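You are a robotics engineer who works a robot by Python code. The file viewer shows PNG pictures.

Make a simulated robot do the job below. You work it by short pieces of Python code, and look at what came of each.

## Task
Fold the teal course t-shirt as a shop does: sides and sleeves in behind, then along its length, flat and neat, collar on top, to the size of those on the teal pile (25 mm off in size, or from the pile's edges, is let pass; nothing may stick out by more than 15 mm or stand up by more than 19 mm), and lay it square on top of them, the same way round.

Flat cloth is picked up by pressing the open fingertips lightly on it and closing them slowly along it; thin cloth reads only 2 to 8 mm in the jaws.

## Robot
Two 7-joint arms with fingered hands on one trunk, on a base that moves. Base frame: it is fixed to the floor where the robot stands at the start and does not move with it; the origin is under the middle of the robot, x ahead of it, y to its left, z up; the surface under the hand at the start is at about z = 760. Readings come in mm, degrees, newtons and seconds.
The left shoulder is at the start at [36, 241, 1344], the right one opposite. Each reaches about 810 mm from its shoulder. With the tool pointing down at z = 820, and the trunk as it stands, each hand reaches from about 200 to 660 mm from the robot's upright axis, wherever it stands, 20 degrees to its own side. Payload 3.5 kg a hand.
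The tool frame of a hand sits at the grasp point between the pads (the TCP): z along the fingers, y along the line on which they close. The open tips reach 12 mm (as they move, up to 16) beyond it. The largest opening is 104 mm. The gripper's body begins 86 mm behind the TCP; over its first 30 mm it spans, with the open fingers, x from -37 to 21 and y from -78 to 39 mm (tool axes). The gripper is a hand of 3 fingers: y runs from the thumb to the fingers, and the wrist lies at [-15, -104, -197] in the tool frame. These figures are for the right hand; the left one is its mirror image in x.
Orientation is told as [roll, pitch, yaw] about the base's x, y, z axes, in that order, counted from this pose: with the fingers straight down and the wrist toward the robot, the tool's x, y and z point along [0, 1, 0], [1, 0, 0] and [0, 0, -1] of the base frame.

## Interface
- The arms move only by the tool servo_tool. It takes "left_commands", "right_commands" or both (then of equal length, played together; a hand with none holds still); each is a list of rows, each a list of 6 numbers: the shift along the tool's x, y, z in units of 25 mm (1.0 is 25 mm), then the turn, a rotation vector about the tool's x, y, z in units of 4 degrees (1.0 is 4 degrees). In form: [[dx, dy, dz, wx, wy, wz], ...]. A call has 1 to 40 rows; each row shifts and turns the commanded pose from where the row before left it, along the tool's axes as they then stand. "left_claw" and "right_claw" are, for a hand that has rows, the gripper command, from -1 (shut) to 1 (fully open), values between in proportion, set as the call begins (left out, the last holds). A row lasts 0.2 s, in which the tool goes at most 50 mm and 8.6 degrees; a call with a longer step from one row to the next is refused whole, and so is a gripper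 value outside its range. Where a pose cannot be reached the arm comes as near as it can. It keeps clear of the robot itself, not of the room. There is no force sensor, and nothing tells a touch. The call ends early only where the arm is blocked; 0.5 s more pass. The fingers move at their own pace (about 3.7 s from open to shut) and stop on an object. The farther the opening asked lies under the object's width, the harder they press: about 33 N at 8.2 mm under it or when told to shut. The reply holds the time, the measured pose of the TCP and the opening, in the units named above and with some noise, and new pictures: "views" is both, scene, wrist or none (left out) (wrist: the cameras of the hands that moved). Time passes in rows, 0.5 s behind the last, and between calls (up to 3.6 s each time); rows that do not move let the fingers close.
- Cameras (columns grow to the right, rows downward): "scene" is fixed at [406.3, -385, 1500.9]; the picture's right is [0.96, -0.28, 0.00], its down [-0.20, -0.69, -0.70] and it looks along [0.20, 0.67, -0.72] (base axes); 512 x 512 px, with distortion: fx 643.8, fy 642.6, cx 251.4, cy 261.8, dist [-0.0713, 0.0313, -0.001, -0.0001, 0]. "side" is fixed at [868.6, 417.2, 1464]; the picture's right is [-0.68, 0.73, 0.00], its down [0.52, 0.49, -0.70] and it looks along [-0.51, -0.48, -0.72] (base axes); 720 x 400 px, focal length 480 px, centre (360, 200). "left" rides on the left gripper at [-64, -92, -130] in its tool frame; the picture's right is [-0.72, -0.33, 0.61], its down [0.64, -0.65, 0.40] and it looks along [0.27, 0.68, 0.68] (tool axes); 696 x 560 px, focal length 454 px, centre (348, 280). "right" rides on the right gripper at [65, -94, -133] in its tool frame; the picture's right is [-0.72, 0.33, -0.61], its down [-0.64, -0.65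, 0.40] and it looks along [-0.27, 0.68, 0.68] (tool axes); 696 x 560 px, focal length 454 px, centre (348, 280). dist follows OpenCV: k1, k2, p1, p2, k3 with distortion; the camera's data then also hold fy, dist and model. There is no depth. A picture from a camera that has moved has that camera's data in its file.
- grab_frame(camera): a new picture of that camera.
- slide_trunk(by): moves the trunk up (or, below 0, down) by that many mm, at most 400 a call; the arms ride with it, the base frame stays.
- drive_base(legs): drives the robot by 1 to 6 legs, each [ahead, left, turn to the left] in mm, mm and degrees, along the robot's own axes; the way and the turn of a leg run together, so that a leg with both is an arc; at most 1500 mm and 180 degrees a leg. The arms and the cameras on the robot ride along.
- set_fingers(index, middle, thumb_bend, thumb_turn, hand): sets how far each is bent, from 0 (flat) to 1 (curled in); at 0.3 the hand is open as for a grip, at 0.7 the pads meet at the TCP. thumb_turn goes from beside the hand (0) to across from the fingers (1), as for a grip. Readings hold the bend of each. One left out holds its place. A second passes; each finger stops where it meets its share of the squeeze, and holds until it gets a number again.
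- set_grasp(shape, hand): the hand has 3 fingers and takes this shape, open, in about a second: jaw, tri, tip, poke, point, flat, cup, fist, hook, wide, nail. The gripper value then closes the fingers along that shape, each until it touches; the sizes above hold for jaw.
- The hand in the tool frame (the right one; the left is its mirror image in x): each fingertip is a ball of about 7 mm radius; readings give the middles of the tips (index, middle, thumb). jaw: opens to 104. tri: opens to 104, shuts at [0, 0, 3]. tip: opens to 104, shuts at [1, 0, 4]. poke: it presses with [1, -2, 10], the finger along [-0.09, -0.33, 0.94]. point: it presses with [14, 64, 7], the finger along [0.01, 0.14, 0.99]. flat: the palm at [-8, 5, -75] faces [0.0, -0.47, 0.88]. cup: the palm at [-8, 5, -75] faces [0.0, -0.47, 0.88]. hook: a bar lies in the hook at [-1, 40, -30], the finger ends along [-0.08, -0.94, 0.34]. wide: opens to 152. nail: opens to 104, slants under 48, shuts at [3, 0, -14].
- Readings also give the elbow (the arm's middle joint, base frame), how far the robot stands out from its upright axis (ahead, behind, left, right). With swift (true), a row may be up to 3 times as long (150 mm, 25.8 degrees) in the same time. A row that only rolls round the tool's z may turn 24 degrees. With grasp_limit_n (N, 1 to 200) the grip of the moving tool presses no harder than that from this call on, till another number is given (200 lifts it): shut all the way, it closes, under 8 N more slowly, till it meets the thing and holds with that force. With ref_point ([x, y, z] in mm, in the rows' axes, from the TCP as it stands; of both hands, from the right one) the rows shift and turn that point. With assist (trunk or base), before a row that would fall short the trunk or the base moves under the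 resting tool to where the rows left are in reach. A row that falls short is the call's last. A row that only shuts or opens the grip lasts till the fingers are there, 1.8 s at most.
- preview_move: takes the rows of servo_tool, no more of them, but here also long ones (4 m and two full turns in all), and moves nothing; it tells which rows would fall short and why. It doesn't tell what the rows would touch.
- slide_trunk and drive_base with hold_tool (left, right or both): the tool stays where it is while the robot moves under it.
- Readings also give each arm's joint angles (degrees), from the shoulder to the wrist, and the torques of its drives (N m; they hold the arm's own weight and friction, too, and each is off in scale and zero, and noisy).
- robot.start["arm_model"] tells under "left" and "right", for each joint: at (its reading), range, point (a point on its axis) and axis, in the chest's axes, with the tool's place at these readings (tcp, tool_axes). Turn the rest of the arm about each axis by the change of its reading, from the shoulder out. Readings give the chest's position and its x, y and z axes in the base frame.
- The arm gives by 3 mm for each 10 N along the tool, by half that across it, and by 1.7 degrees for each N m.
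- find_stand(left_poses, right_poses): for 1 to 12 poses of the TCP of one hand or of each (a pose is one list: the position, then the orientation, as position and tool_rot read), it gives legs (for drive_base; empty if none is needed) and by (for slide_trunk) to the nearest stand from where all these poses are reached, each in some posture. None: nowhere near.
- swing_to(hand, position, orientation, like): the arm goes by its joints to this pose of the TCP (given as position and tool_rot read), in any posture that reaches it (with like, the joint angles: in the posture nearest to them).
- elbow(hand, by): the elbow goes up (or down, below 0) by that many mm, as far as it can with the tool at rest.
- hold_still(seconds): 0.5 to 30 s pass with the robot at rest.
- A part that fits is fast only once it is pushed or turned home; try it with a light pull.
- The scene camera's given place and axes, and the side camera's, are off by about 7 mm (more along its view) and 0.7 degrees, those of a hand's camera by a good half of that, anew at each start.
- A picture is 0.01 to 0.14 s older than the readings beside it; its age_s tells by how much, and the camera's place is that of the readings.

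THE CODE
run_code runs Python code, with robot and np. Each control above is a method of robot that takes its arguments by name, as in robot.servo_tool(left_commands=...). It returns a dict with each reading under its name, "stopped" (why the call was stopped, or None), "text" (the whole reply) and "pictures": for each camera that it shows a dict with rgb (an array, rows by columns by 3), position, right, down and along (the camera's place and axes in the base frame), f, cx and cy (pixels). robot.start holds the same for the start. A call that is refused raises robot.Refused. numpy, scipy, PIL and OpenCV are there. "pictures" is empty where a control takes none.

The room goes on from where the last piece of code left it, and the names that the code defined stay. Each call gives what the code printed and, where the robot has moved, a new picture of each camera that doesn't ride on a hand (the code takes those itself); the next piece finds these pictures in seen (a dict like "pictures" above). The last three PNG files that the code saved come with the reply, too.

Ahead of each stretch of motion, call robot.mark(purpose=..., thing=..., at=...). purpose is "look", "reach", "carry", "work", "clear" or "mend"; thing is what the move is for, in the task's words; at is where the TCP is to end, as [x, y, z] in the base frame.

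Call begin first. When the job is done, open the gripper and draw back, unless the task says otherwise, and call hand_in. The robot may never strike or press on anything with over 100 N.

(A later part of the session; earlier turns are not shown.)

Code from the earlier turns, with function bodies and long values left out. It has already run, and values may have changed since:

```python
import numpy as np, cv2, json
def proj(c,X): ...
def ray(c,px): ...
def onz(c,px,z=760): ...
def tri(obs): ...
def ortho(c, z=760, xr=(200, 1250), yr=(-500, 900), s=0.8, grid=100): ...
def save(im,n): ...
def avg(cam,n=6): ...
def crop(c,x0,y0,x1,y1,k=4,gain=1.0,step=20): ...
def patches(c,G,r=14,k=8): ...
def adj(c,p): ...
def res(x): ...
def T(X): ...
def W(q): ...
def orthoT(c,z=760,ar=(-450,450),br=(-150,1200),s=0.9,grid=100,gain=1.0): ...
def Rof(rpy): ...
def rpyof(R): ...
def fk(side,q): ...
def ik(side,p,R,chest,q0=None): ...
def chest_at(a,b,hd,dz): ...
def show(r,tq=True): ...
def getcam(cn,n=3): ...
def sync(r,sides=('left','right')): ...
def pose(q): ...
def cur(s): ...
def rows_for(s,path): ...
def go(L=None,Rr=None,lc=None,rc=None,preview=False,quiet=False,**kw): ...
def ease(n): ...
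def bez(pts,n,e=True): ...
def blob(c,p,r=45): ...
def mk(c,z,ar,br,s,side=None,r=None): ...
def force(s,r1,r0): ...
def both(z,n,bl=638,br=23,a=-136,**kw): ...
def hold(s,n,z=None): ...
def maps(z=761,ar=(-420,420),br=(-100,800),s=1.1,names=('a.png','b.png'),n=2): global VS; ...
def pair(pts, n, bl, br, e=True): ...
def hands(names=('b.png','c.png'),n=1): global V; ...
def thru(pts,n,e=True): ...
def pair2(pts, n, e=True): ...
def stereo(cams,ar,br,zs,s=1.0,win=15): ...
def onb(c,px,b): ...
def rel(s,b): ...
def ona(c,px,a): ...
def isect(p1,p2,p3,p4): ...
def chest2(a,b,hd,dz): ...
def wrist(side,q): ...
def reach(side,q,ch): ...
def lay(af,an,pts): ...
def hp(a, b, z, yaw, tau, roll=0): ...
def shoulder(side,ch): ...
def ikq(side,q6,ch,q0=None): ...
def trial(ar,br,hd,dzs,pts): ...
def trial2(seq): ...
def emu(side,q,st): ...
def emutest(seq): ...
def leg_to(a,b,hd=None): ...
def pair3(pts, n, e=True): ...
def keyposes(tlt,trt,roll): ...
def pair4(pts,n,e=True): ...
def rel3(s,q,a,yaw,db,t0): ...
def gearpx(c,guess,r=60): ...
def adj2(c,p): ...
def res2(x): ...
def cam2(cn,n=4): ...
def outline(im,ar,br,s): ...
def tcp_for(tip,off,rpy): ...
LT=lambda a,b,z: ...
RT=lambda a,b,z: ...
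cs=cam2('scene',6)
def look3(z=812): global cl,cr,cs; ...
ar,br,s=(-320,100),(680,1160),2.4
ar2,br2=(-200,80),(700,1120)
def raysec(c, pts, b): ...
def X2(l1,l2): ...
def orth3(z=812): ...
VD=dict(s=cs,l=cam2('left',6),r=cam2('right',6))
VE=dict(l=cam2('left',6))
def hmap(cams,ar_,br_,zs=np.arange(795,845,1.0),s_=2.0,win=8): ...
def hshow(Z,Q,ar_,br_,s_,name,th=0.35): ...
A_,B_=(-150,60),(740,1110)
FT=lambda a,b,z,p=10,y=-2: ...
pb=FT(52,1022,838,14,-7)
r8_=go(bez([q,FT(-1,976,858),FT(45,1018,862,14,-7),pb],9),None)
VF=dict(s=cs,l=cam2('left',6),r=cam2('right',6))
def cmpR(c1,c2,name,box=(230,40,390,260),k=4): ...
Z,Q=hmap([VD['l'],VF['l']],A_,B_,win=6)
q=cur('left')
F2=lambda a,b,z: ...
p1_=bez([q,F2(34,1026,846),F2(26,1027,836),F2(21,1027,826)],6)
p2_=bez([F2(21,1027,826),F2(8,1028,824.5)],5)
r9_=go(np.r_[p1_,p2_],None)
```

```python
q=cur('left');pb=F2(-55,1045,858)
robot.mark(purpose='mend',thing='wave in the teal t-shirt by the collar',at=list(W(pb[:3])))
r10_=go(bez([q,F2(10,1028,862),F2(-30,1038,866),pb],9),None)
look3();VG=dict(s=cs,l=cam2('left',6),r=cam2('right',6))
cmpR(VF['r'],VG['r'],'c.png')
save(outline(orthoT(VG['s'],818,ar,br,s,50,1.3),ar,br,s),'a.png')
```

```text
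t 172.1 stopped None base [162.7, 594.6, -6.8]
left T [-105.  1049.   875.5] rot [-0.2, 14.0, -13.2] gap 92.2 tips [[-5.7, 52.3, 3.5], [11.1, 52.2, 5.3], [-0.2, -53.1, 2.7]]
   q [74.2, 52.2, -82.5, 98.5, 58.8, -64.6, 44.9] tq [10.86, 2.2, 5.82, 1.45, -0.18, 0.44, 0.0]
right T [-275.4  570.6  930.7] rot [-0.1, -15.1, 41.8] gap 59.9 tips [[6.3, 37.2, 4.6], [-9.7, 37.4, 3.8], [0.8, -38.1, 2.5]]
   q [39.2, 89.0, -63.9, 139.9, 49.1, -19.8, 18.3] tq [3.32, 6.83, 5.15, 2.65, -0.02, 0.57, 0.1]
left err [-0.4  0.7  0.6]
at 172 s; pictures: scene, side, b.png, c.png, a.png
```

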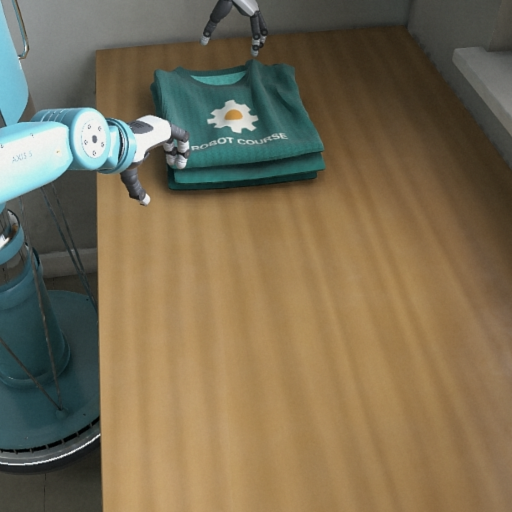

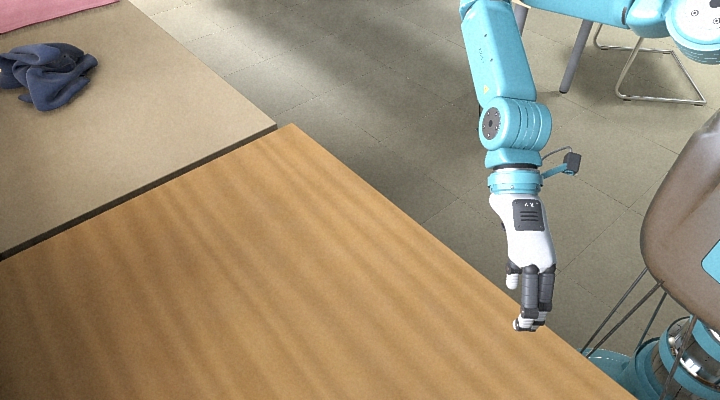

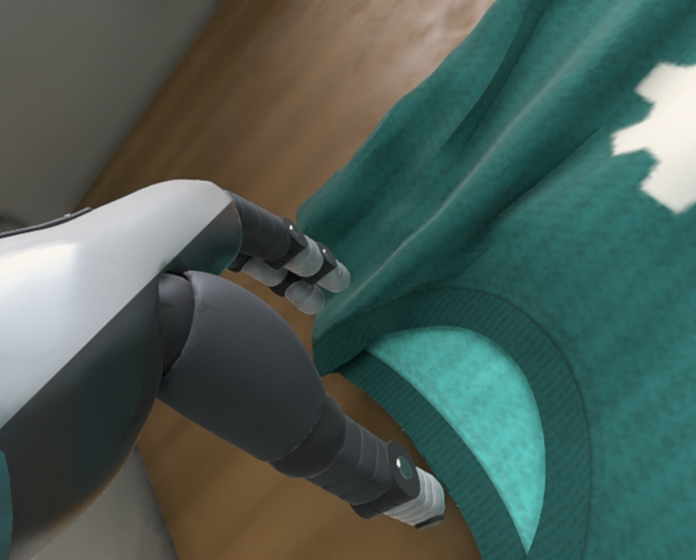

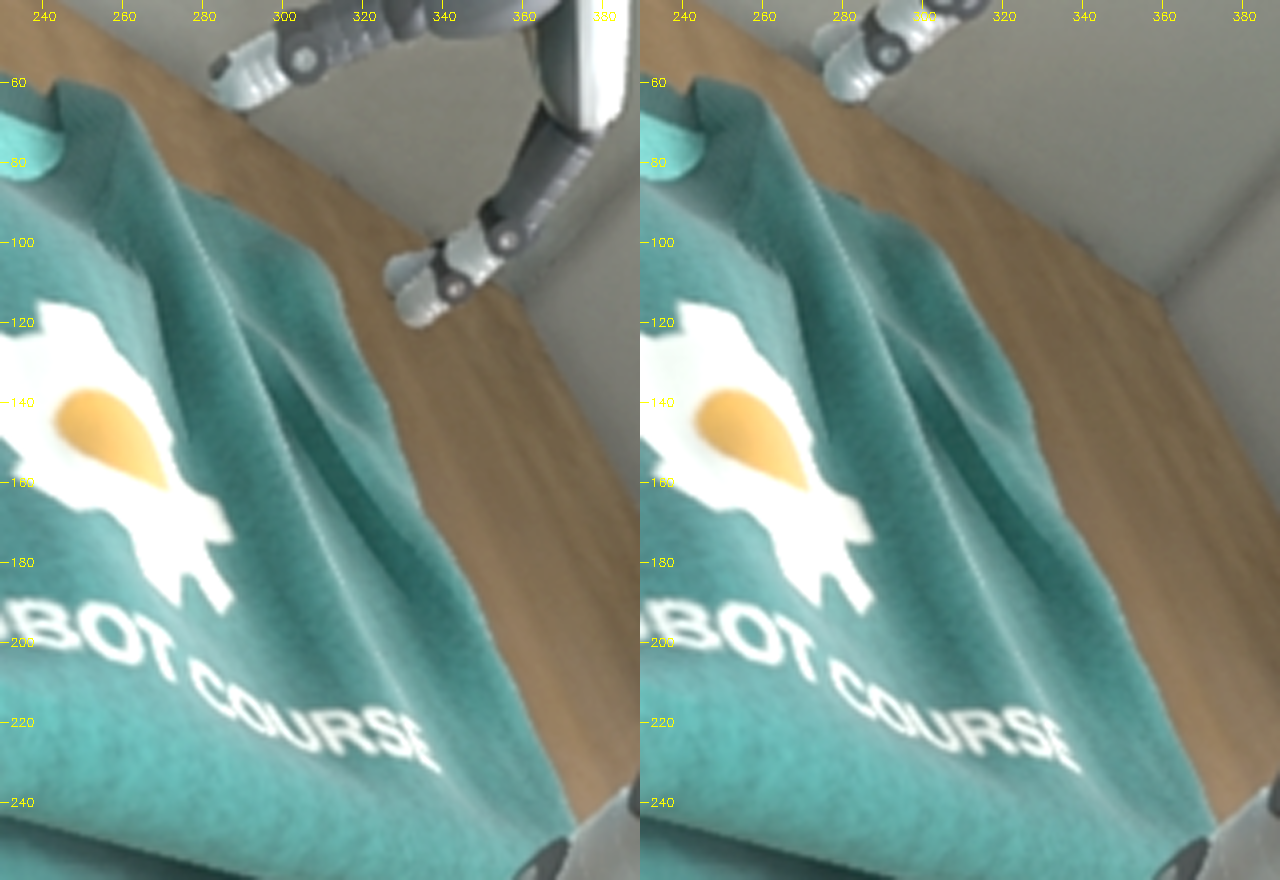

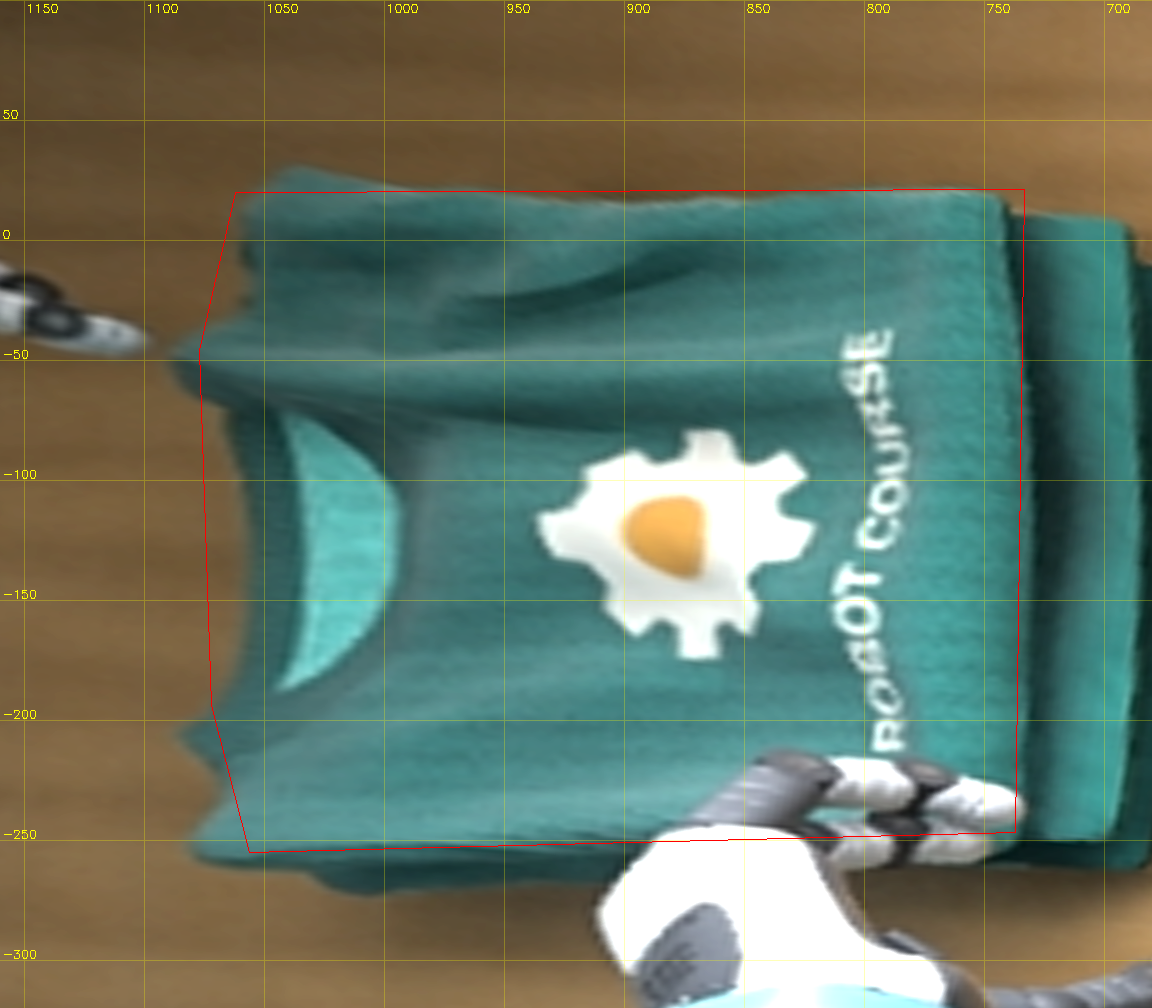

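```python
q=cur('left')
p1_=bez([q,F2(-56,1040,840),F2(-59,1038,821)],7)
robot.mark(purpose='mend',thing='wave in the teal t-shirt by the collar',at=list(W(p1_[-1][:3])))
r11_=go(p1_,None)
print('F',force('left',r11_,r10_))
look3()
```

```text
t 173.9 stopped None base [162.7, 594.6, -6.8]
left T [-108.7 1041.2  838.5] rot [-0.2, 14.1, -13.2] gap 92.2 tips [[-5.7, 52.3, 3.5], [11.1, 52.2, 5.3], [-0.2, -53.1, 2.7]]
   q [71.8, 50.1, -85.6, 96.2, 55.3, -60.4, 47.4] tq [11.18, 2.22, 5.55, 1.56, -0.26, 0.35, 0.04]
right T [-275.3  570.5  930.7] rot [-0.1, -15.1, 41.8] gap 59.9 tips [[6.3, 37.2, 4.6], [-9.7, 37.4, 3.8], [0.8, -38.1, 2.5]]
   q [39.3, 89.1, -63.8, 140.0, 49.2, -19.9, 18.3] tq [3.44, 6.7, 4.76, 2.36, -0.02, 0.63, 0.08]
left err [-0.2 -0.2  0.6]
F [ 0.1 -0.3 -0.3]
at 174 s; pictures: scene, side, a.png, b.png, c.png
```

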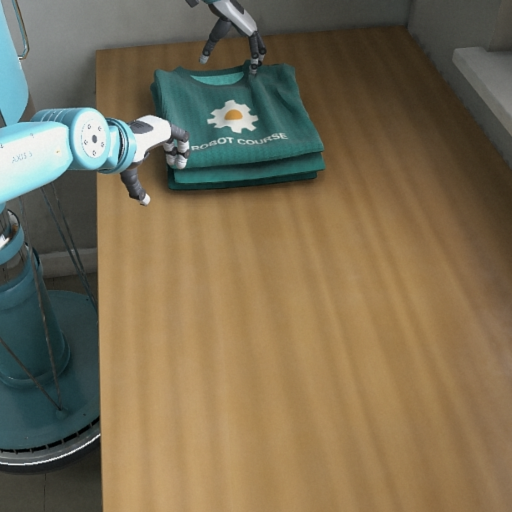

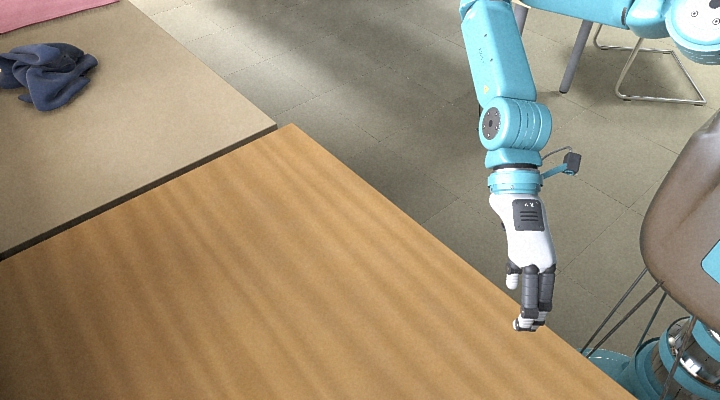

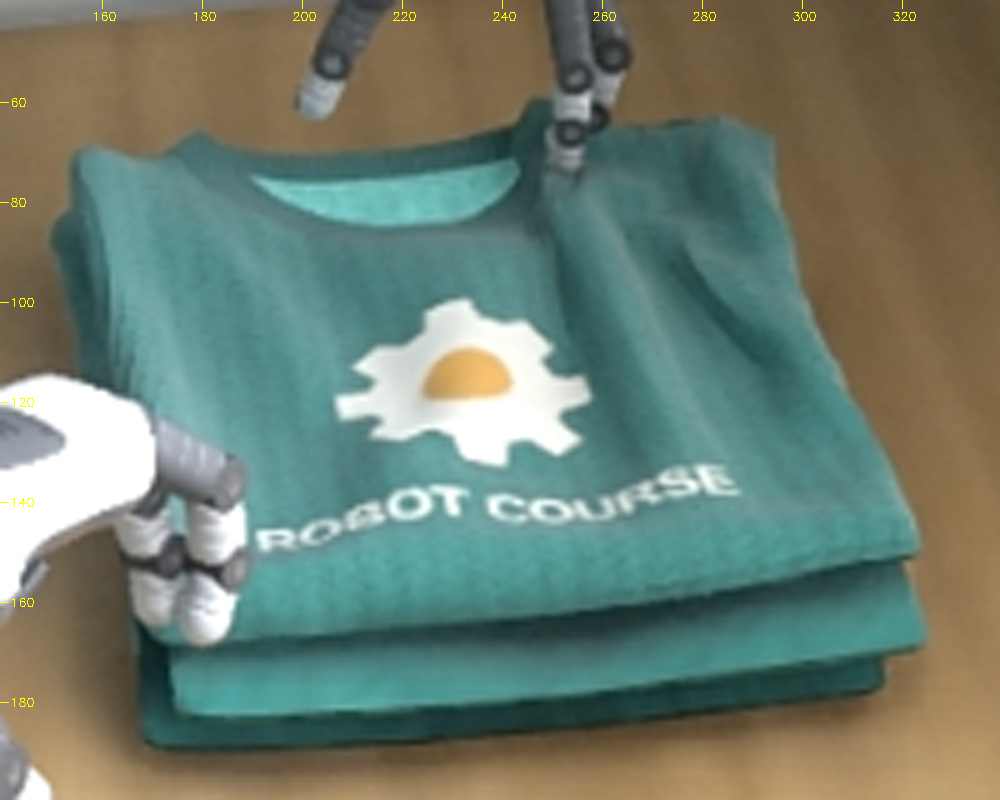

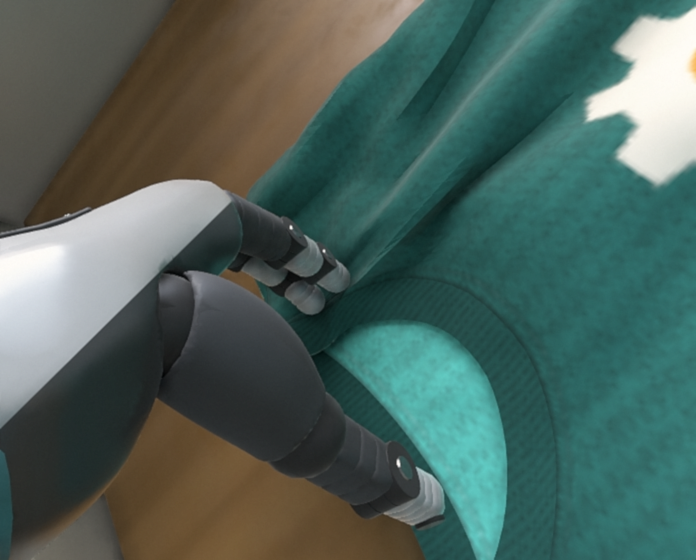

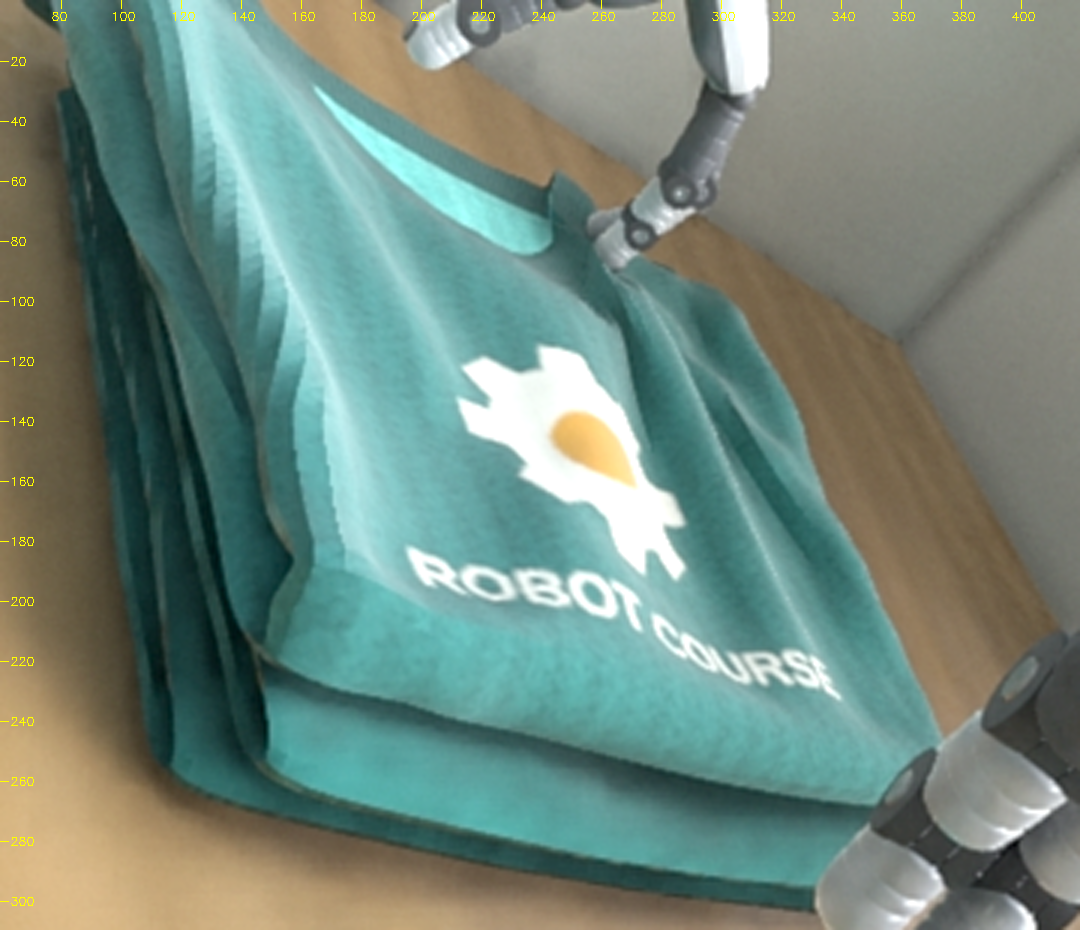

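```python
q=cur('left')
p1_=bez([q,F2(-59,1038,860),F2(-60,1000,866),F2(-62,975,856)],8)
robot.mark(purpose='mend',thing='wave in the teal t-shirt by the collar',at=list(W(p1_[-1][:3])))
r12_=go(p1_,None)
look3();VH=dict(s=cs,l=cam2('left',6),r=cam2('right',6))
cmpR(VG['r'],VH['r'],'c.png')
```

```text
t 175.7 stopped None base [162.7, 594.6, -6.8]
left T [-111.5  978.5  873.7] rot [-0.1, 14.0, -13.3] gap 92.2 tips [[-5.7, 52.3, 3.5], [11.1, 52.2, 5.3], [-0.2, -53.1, 2.7]]
   q [75.7, 43.5, -85.2, 100.3, 54.4, -69.1, 55.4] tq [12.05, 1.11, 5.43, 1.15, -0.2, 0.41, 0.07]
right T [-275.2  570.3  930.8] rot [-0.1, -15.1, 41.8] gap 59.9 tips [[6.3, 37.2, 4.6], [-9.7, 37.4, 3.8], [0.8, -38.1, 2.5]]
   q [39.2, 89.0, -63.8, 140.0, 49.1, -19.9, 18.3] tq [2.68, 6.1, 4.77, 2.01, -0.1, 0.68, 0.05]
left err [0.1 0.1 0.8]
at 176 s; pictures: scene, side, a.png, b.png, c.png
```

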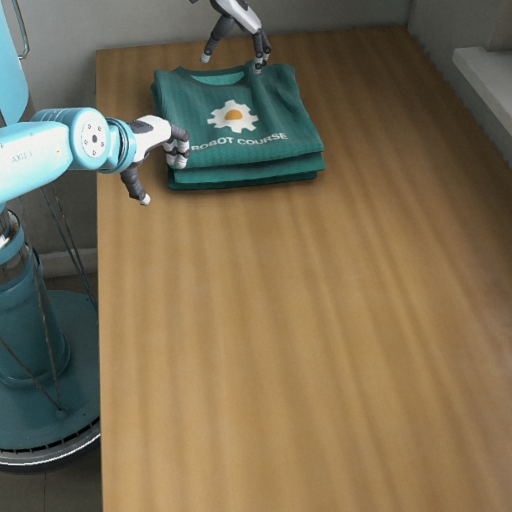

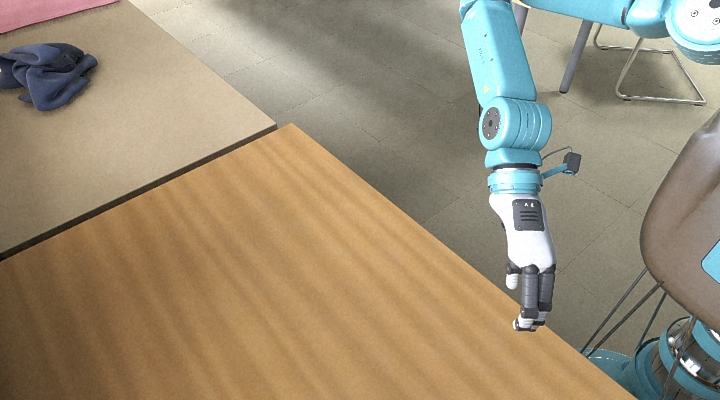

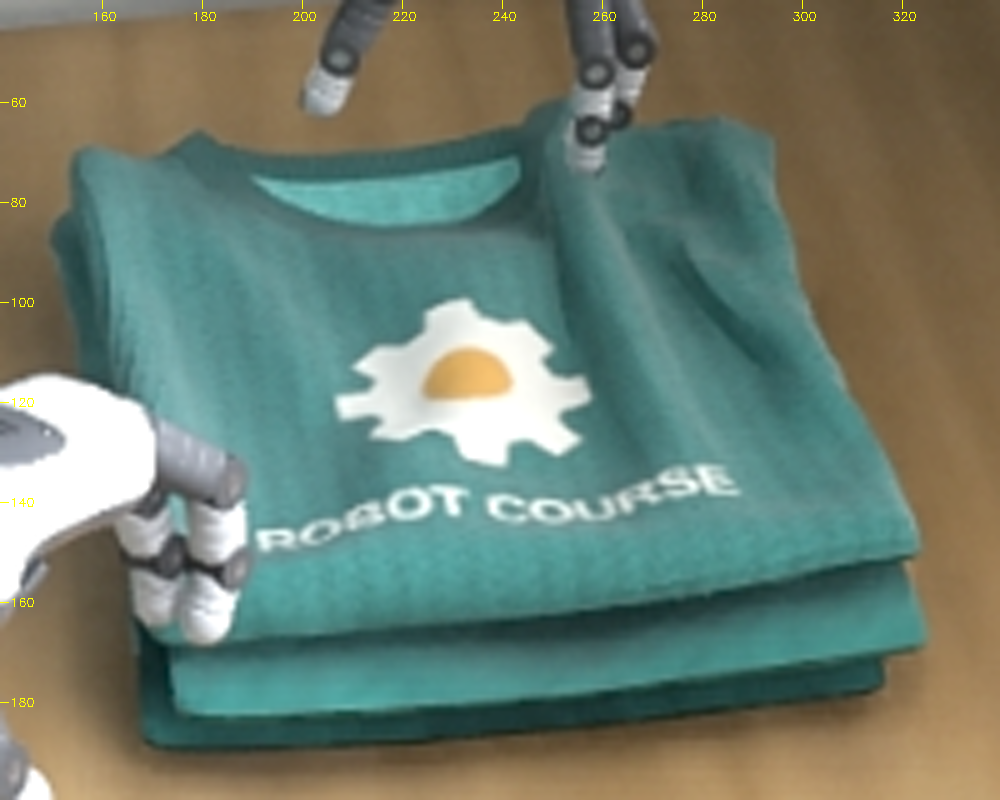

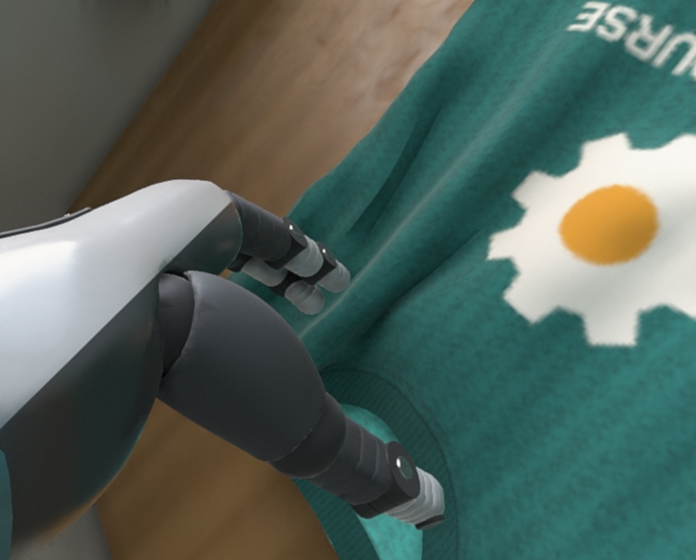

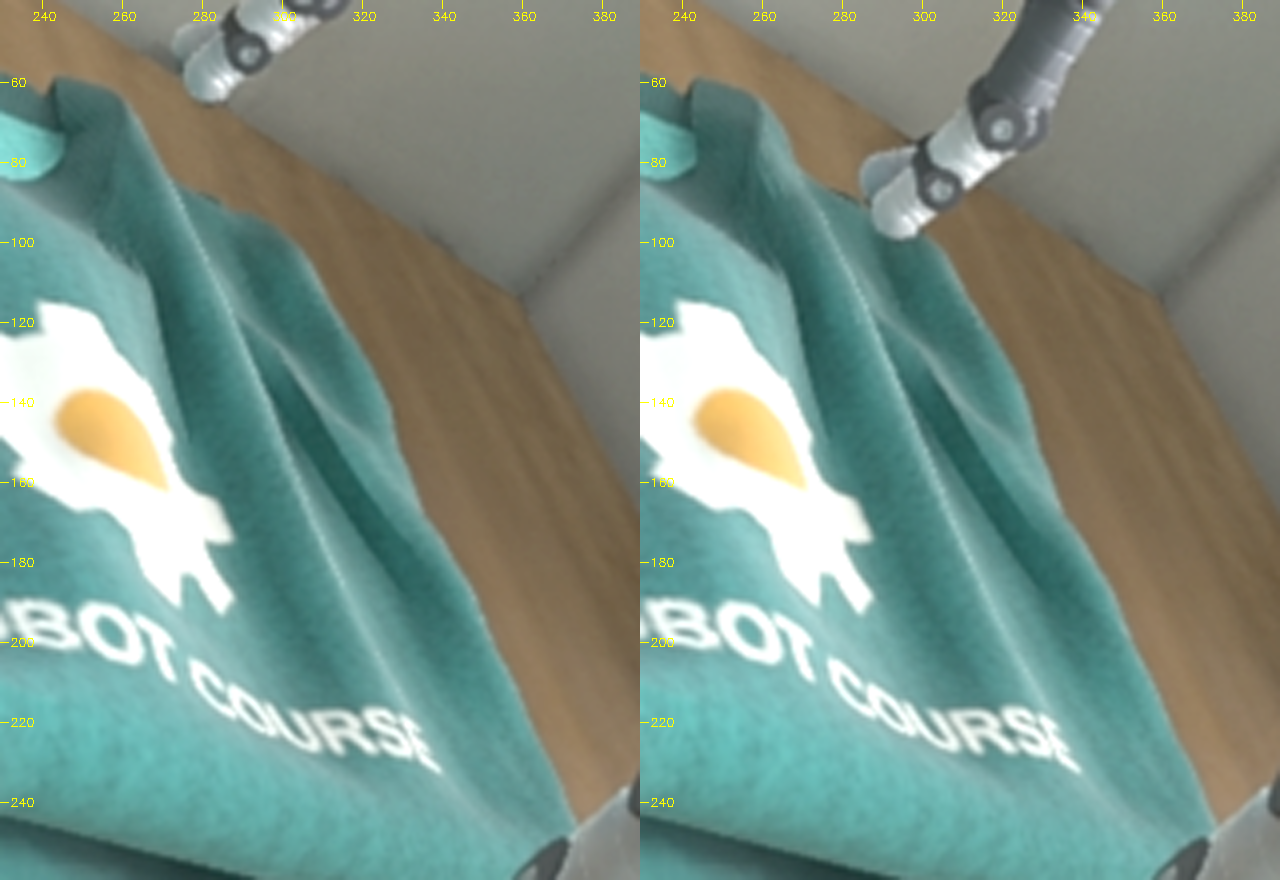

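```python
A3,B3=(-270,50),(740,1110)
Z,Q=hmap([VG['l'],VH['l'],VE['l']],A3,B3,win=7);hshow(Z,Q,A3,B3,2.0,'a.png',0.35)
save(outline(orthoT(VH['l'],815,A3,(700,1120),2.6,50,1.3),A3,(700,1120),2.6),'b.png')
```

```text
at 176 s; pictures: a.png, b.png
```

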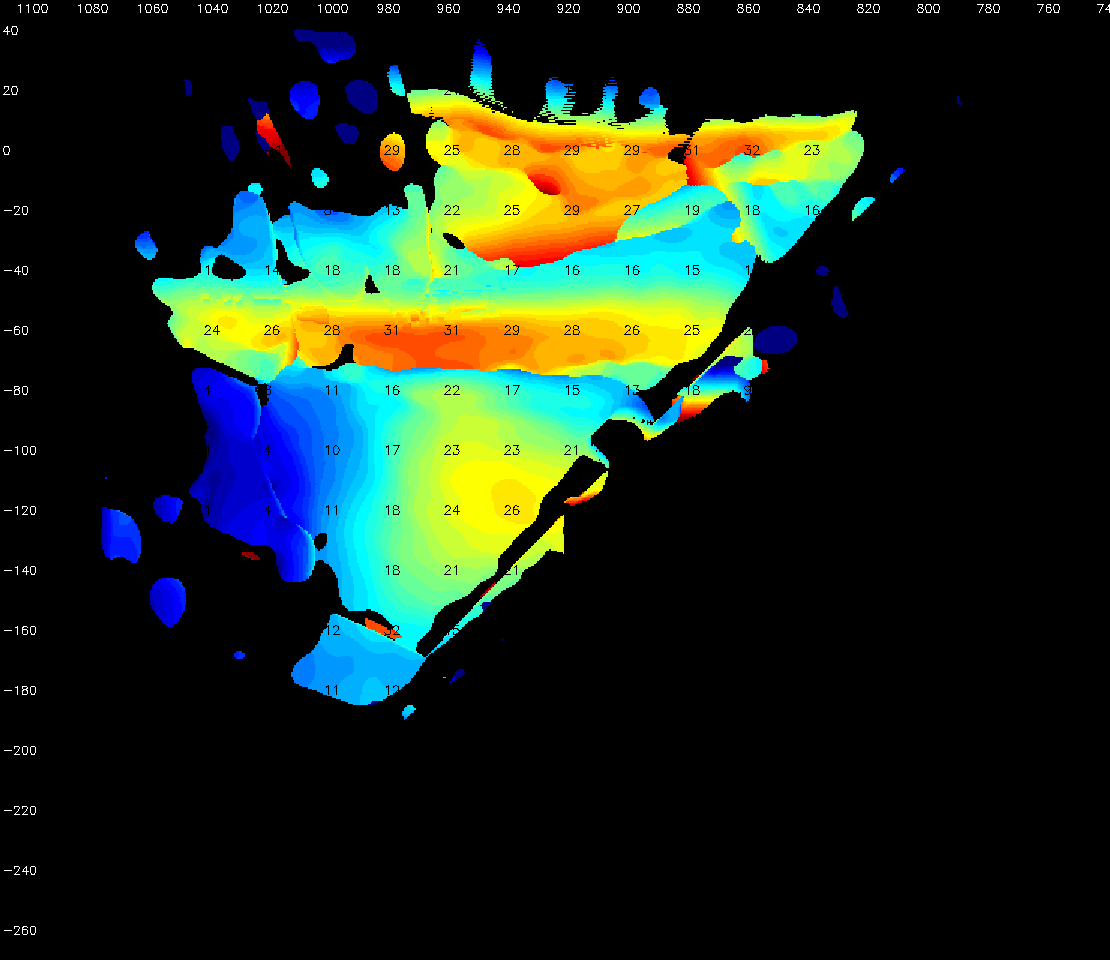

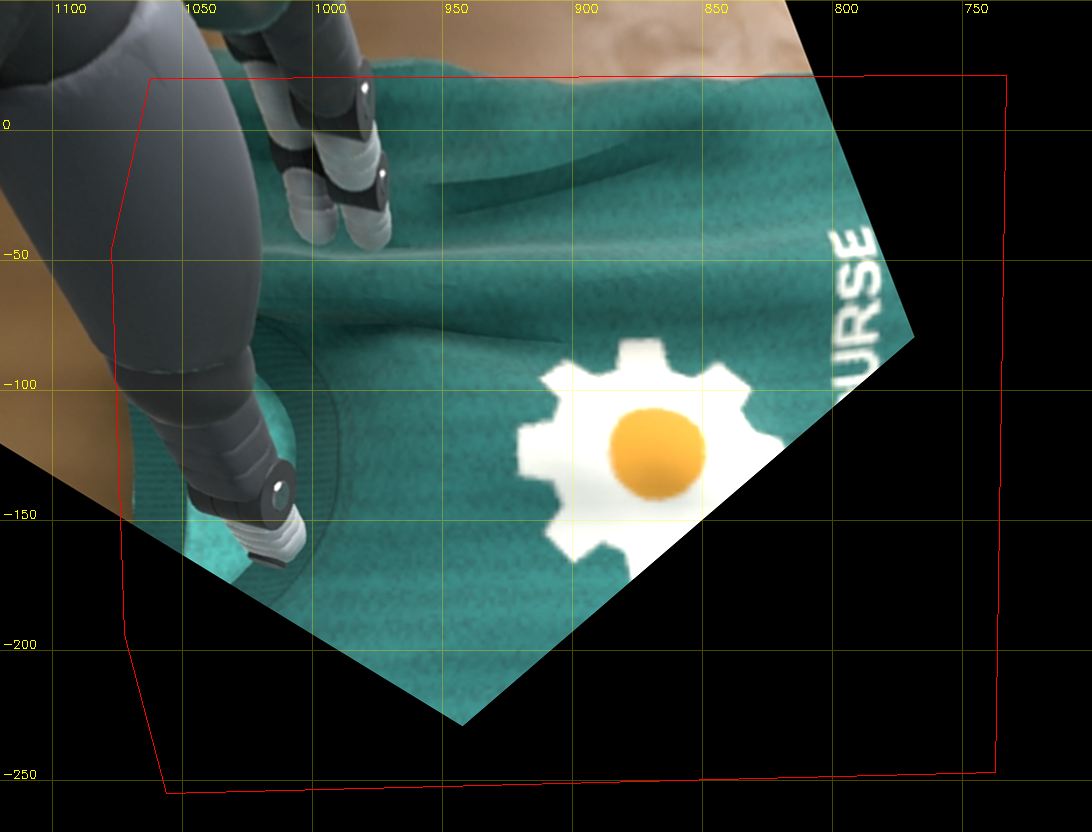

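```python
q=cur('left')
p1_=np.r_[bez([q,F2(-25,935,860),F2(-16,928,845),F2(-13,927,824)],7),bez([F2(-13,927,824),F2(-7,927,823.5)],2)]
robot.mark(purpose='mend',thing='puffed far edge of the teal t-shirt',at=list(W(p1_[-1][:3])))
r13_=go(p1_,None,quiet=True)
print('F',force('left',r13_,r12_))
q=cur('left')
p2_=np.r_[bez([q,F2(-7,927,856),F2(-6,875,862),F2(-5,872,824)],9),bez([F2(-5,872,824),F2(0,872,823.5)],2)]
robot.mark(purpose='mend',thing='puffed far edge of the teal t-shirt',at=list(W(p2_[-1][:3])))
r14_=go(p2_,None)
print('F',force('left',r14_,r13_))
look3()
```

```text
F [ 0.8  0.1 -3.1]
t 180.4 stopped None base [162.7, 594.6, -6.8]
left T [-50.  875.  841.2] rot [-0.2, 14.1, -13.3] gap 92.2 tips [[-5.7, 52.3, 3.5], [11.1, 52.2, 5.3], [-0.2, -53.1, 2.7]]
   q [75.2, 19.2, -85.7, 72.2, 53.3, -66.2, 52.5] tq [13.89, -0.29, 5.19, 1.44, -0.31, 0.39, -0.05]
right T [-275.3  570.5  930.7] rot [-0.1, -15.1, 41.8] gap 59.9 tips [[6.3, 37.2, 4.6], [-9.7, 37.4, 3.8], [0.8, -38.1, 2.5]]
   q [39.2, 89.0, -63.9, 139.9, 49.1, -19.8, 18.3] tq [2.63, 6.75, 5.08, 2.38, -0.02, 0.62, 0.08]
left err [-0.5 -0.4  0.8]
F [-0.3  0.3  0.4]
at 180 s; pictures: scene, side, a.png, b.png, c.png
```

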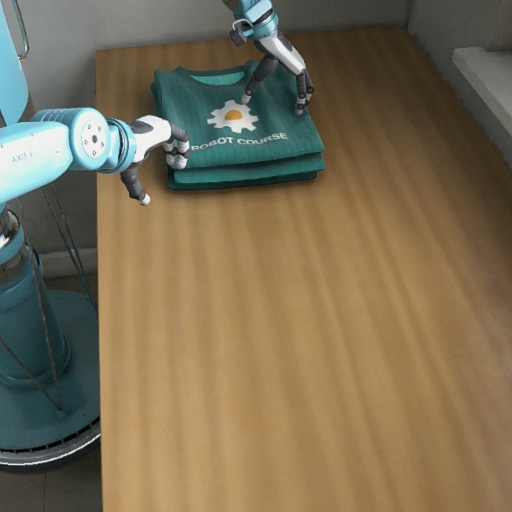

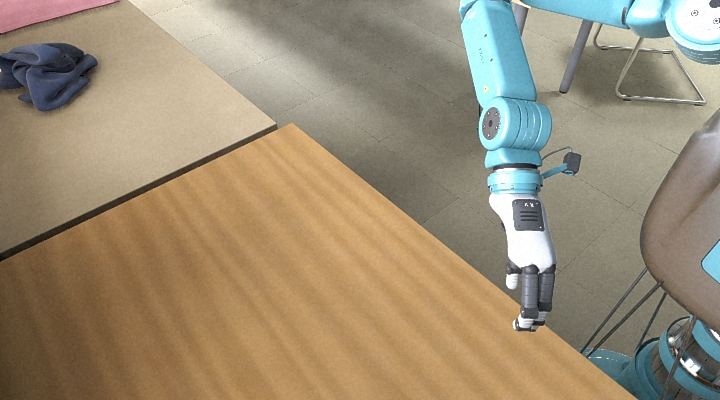

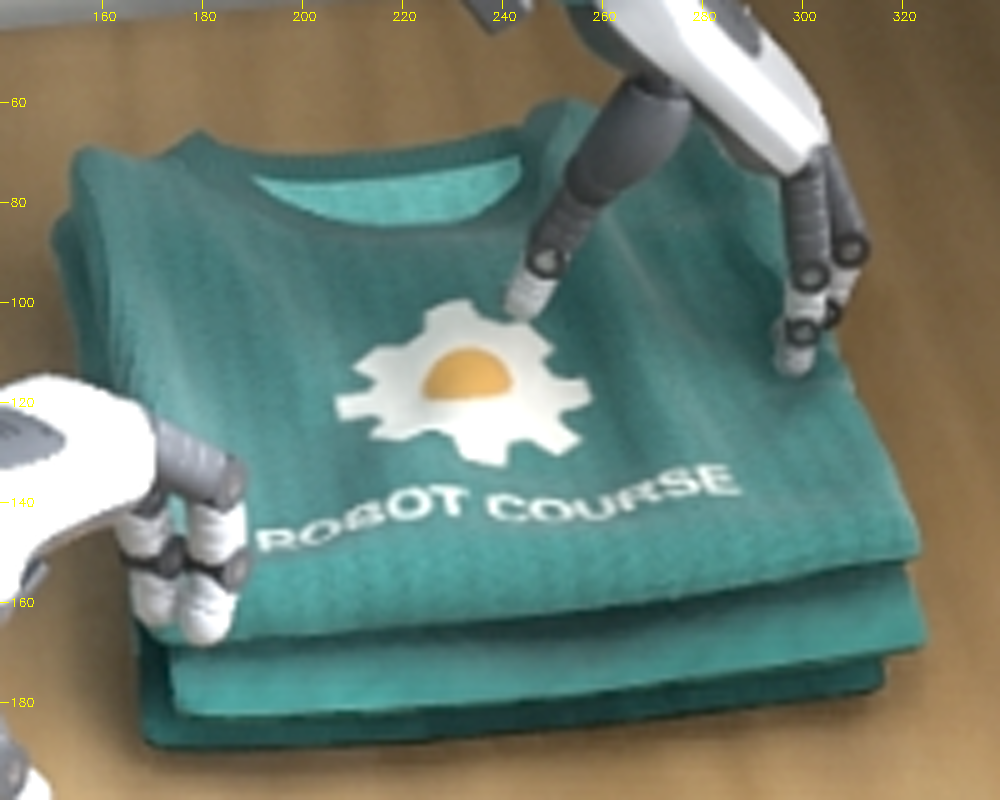

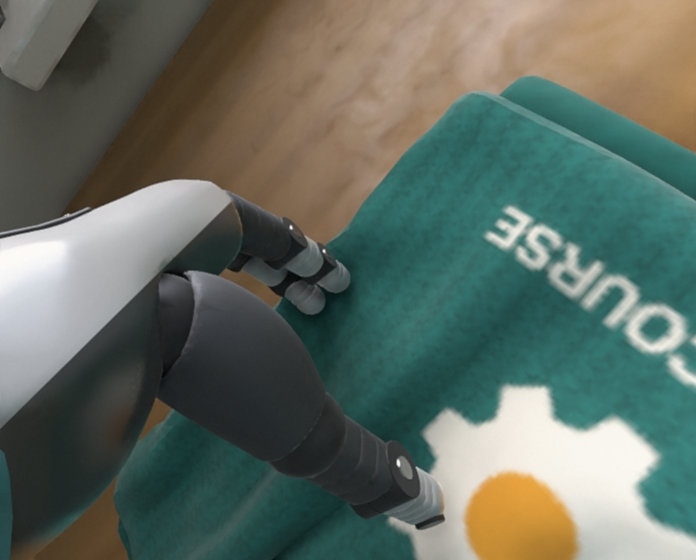

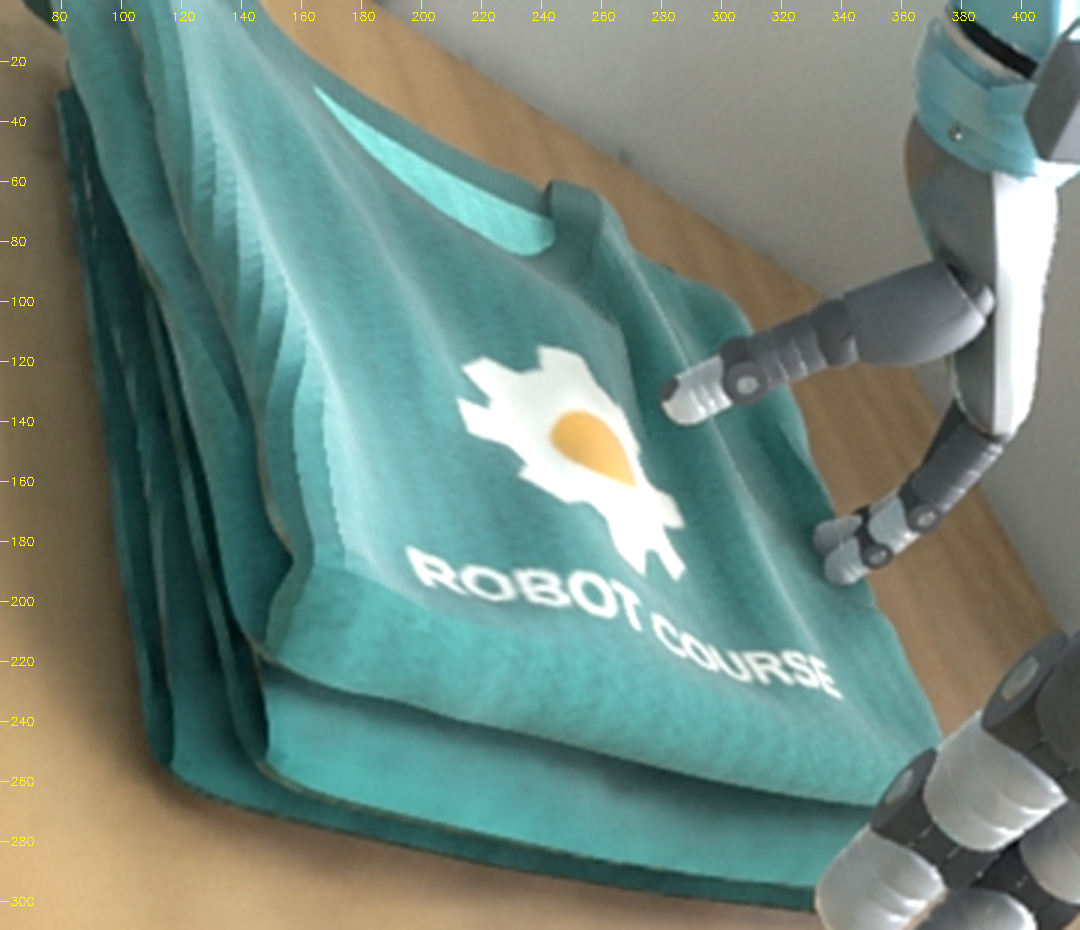

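```python
q=cur('left')
robot.mark(purpose='mend',thing='wave in the teal t-shirt by the collar',at=list(W(F2(-63,965,862)[:3])))
go(bez([q,F2(0,872,858),F2(-5,905,868)],5),None,quiet=True);VI=dict(l=cam2('left',6))
q=cur('left')
r15_=go(bez([q,F2(-63,965,862)],6),None,quiet=True)
look3();VJ=dict(s=cs,l=cam2('left',6),r=cam2('right',6))
Z,Q=hmap([VI['l'],VJ['l']],A3,B3,win=7);hshow(Z,Q,A3,B3,2.0,'a.png',0.35)
cmpR(VH['r'],VJ['r'],'c.png')
save(outline(orthoT(VI['l'],820,A3,(700,1120),2.6,50,1.3),A3,(700,1120),2.6),'b.png')
```

```text
at 184 s; pictures: scene, side, a.png, c.png, b.png
```

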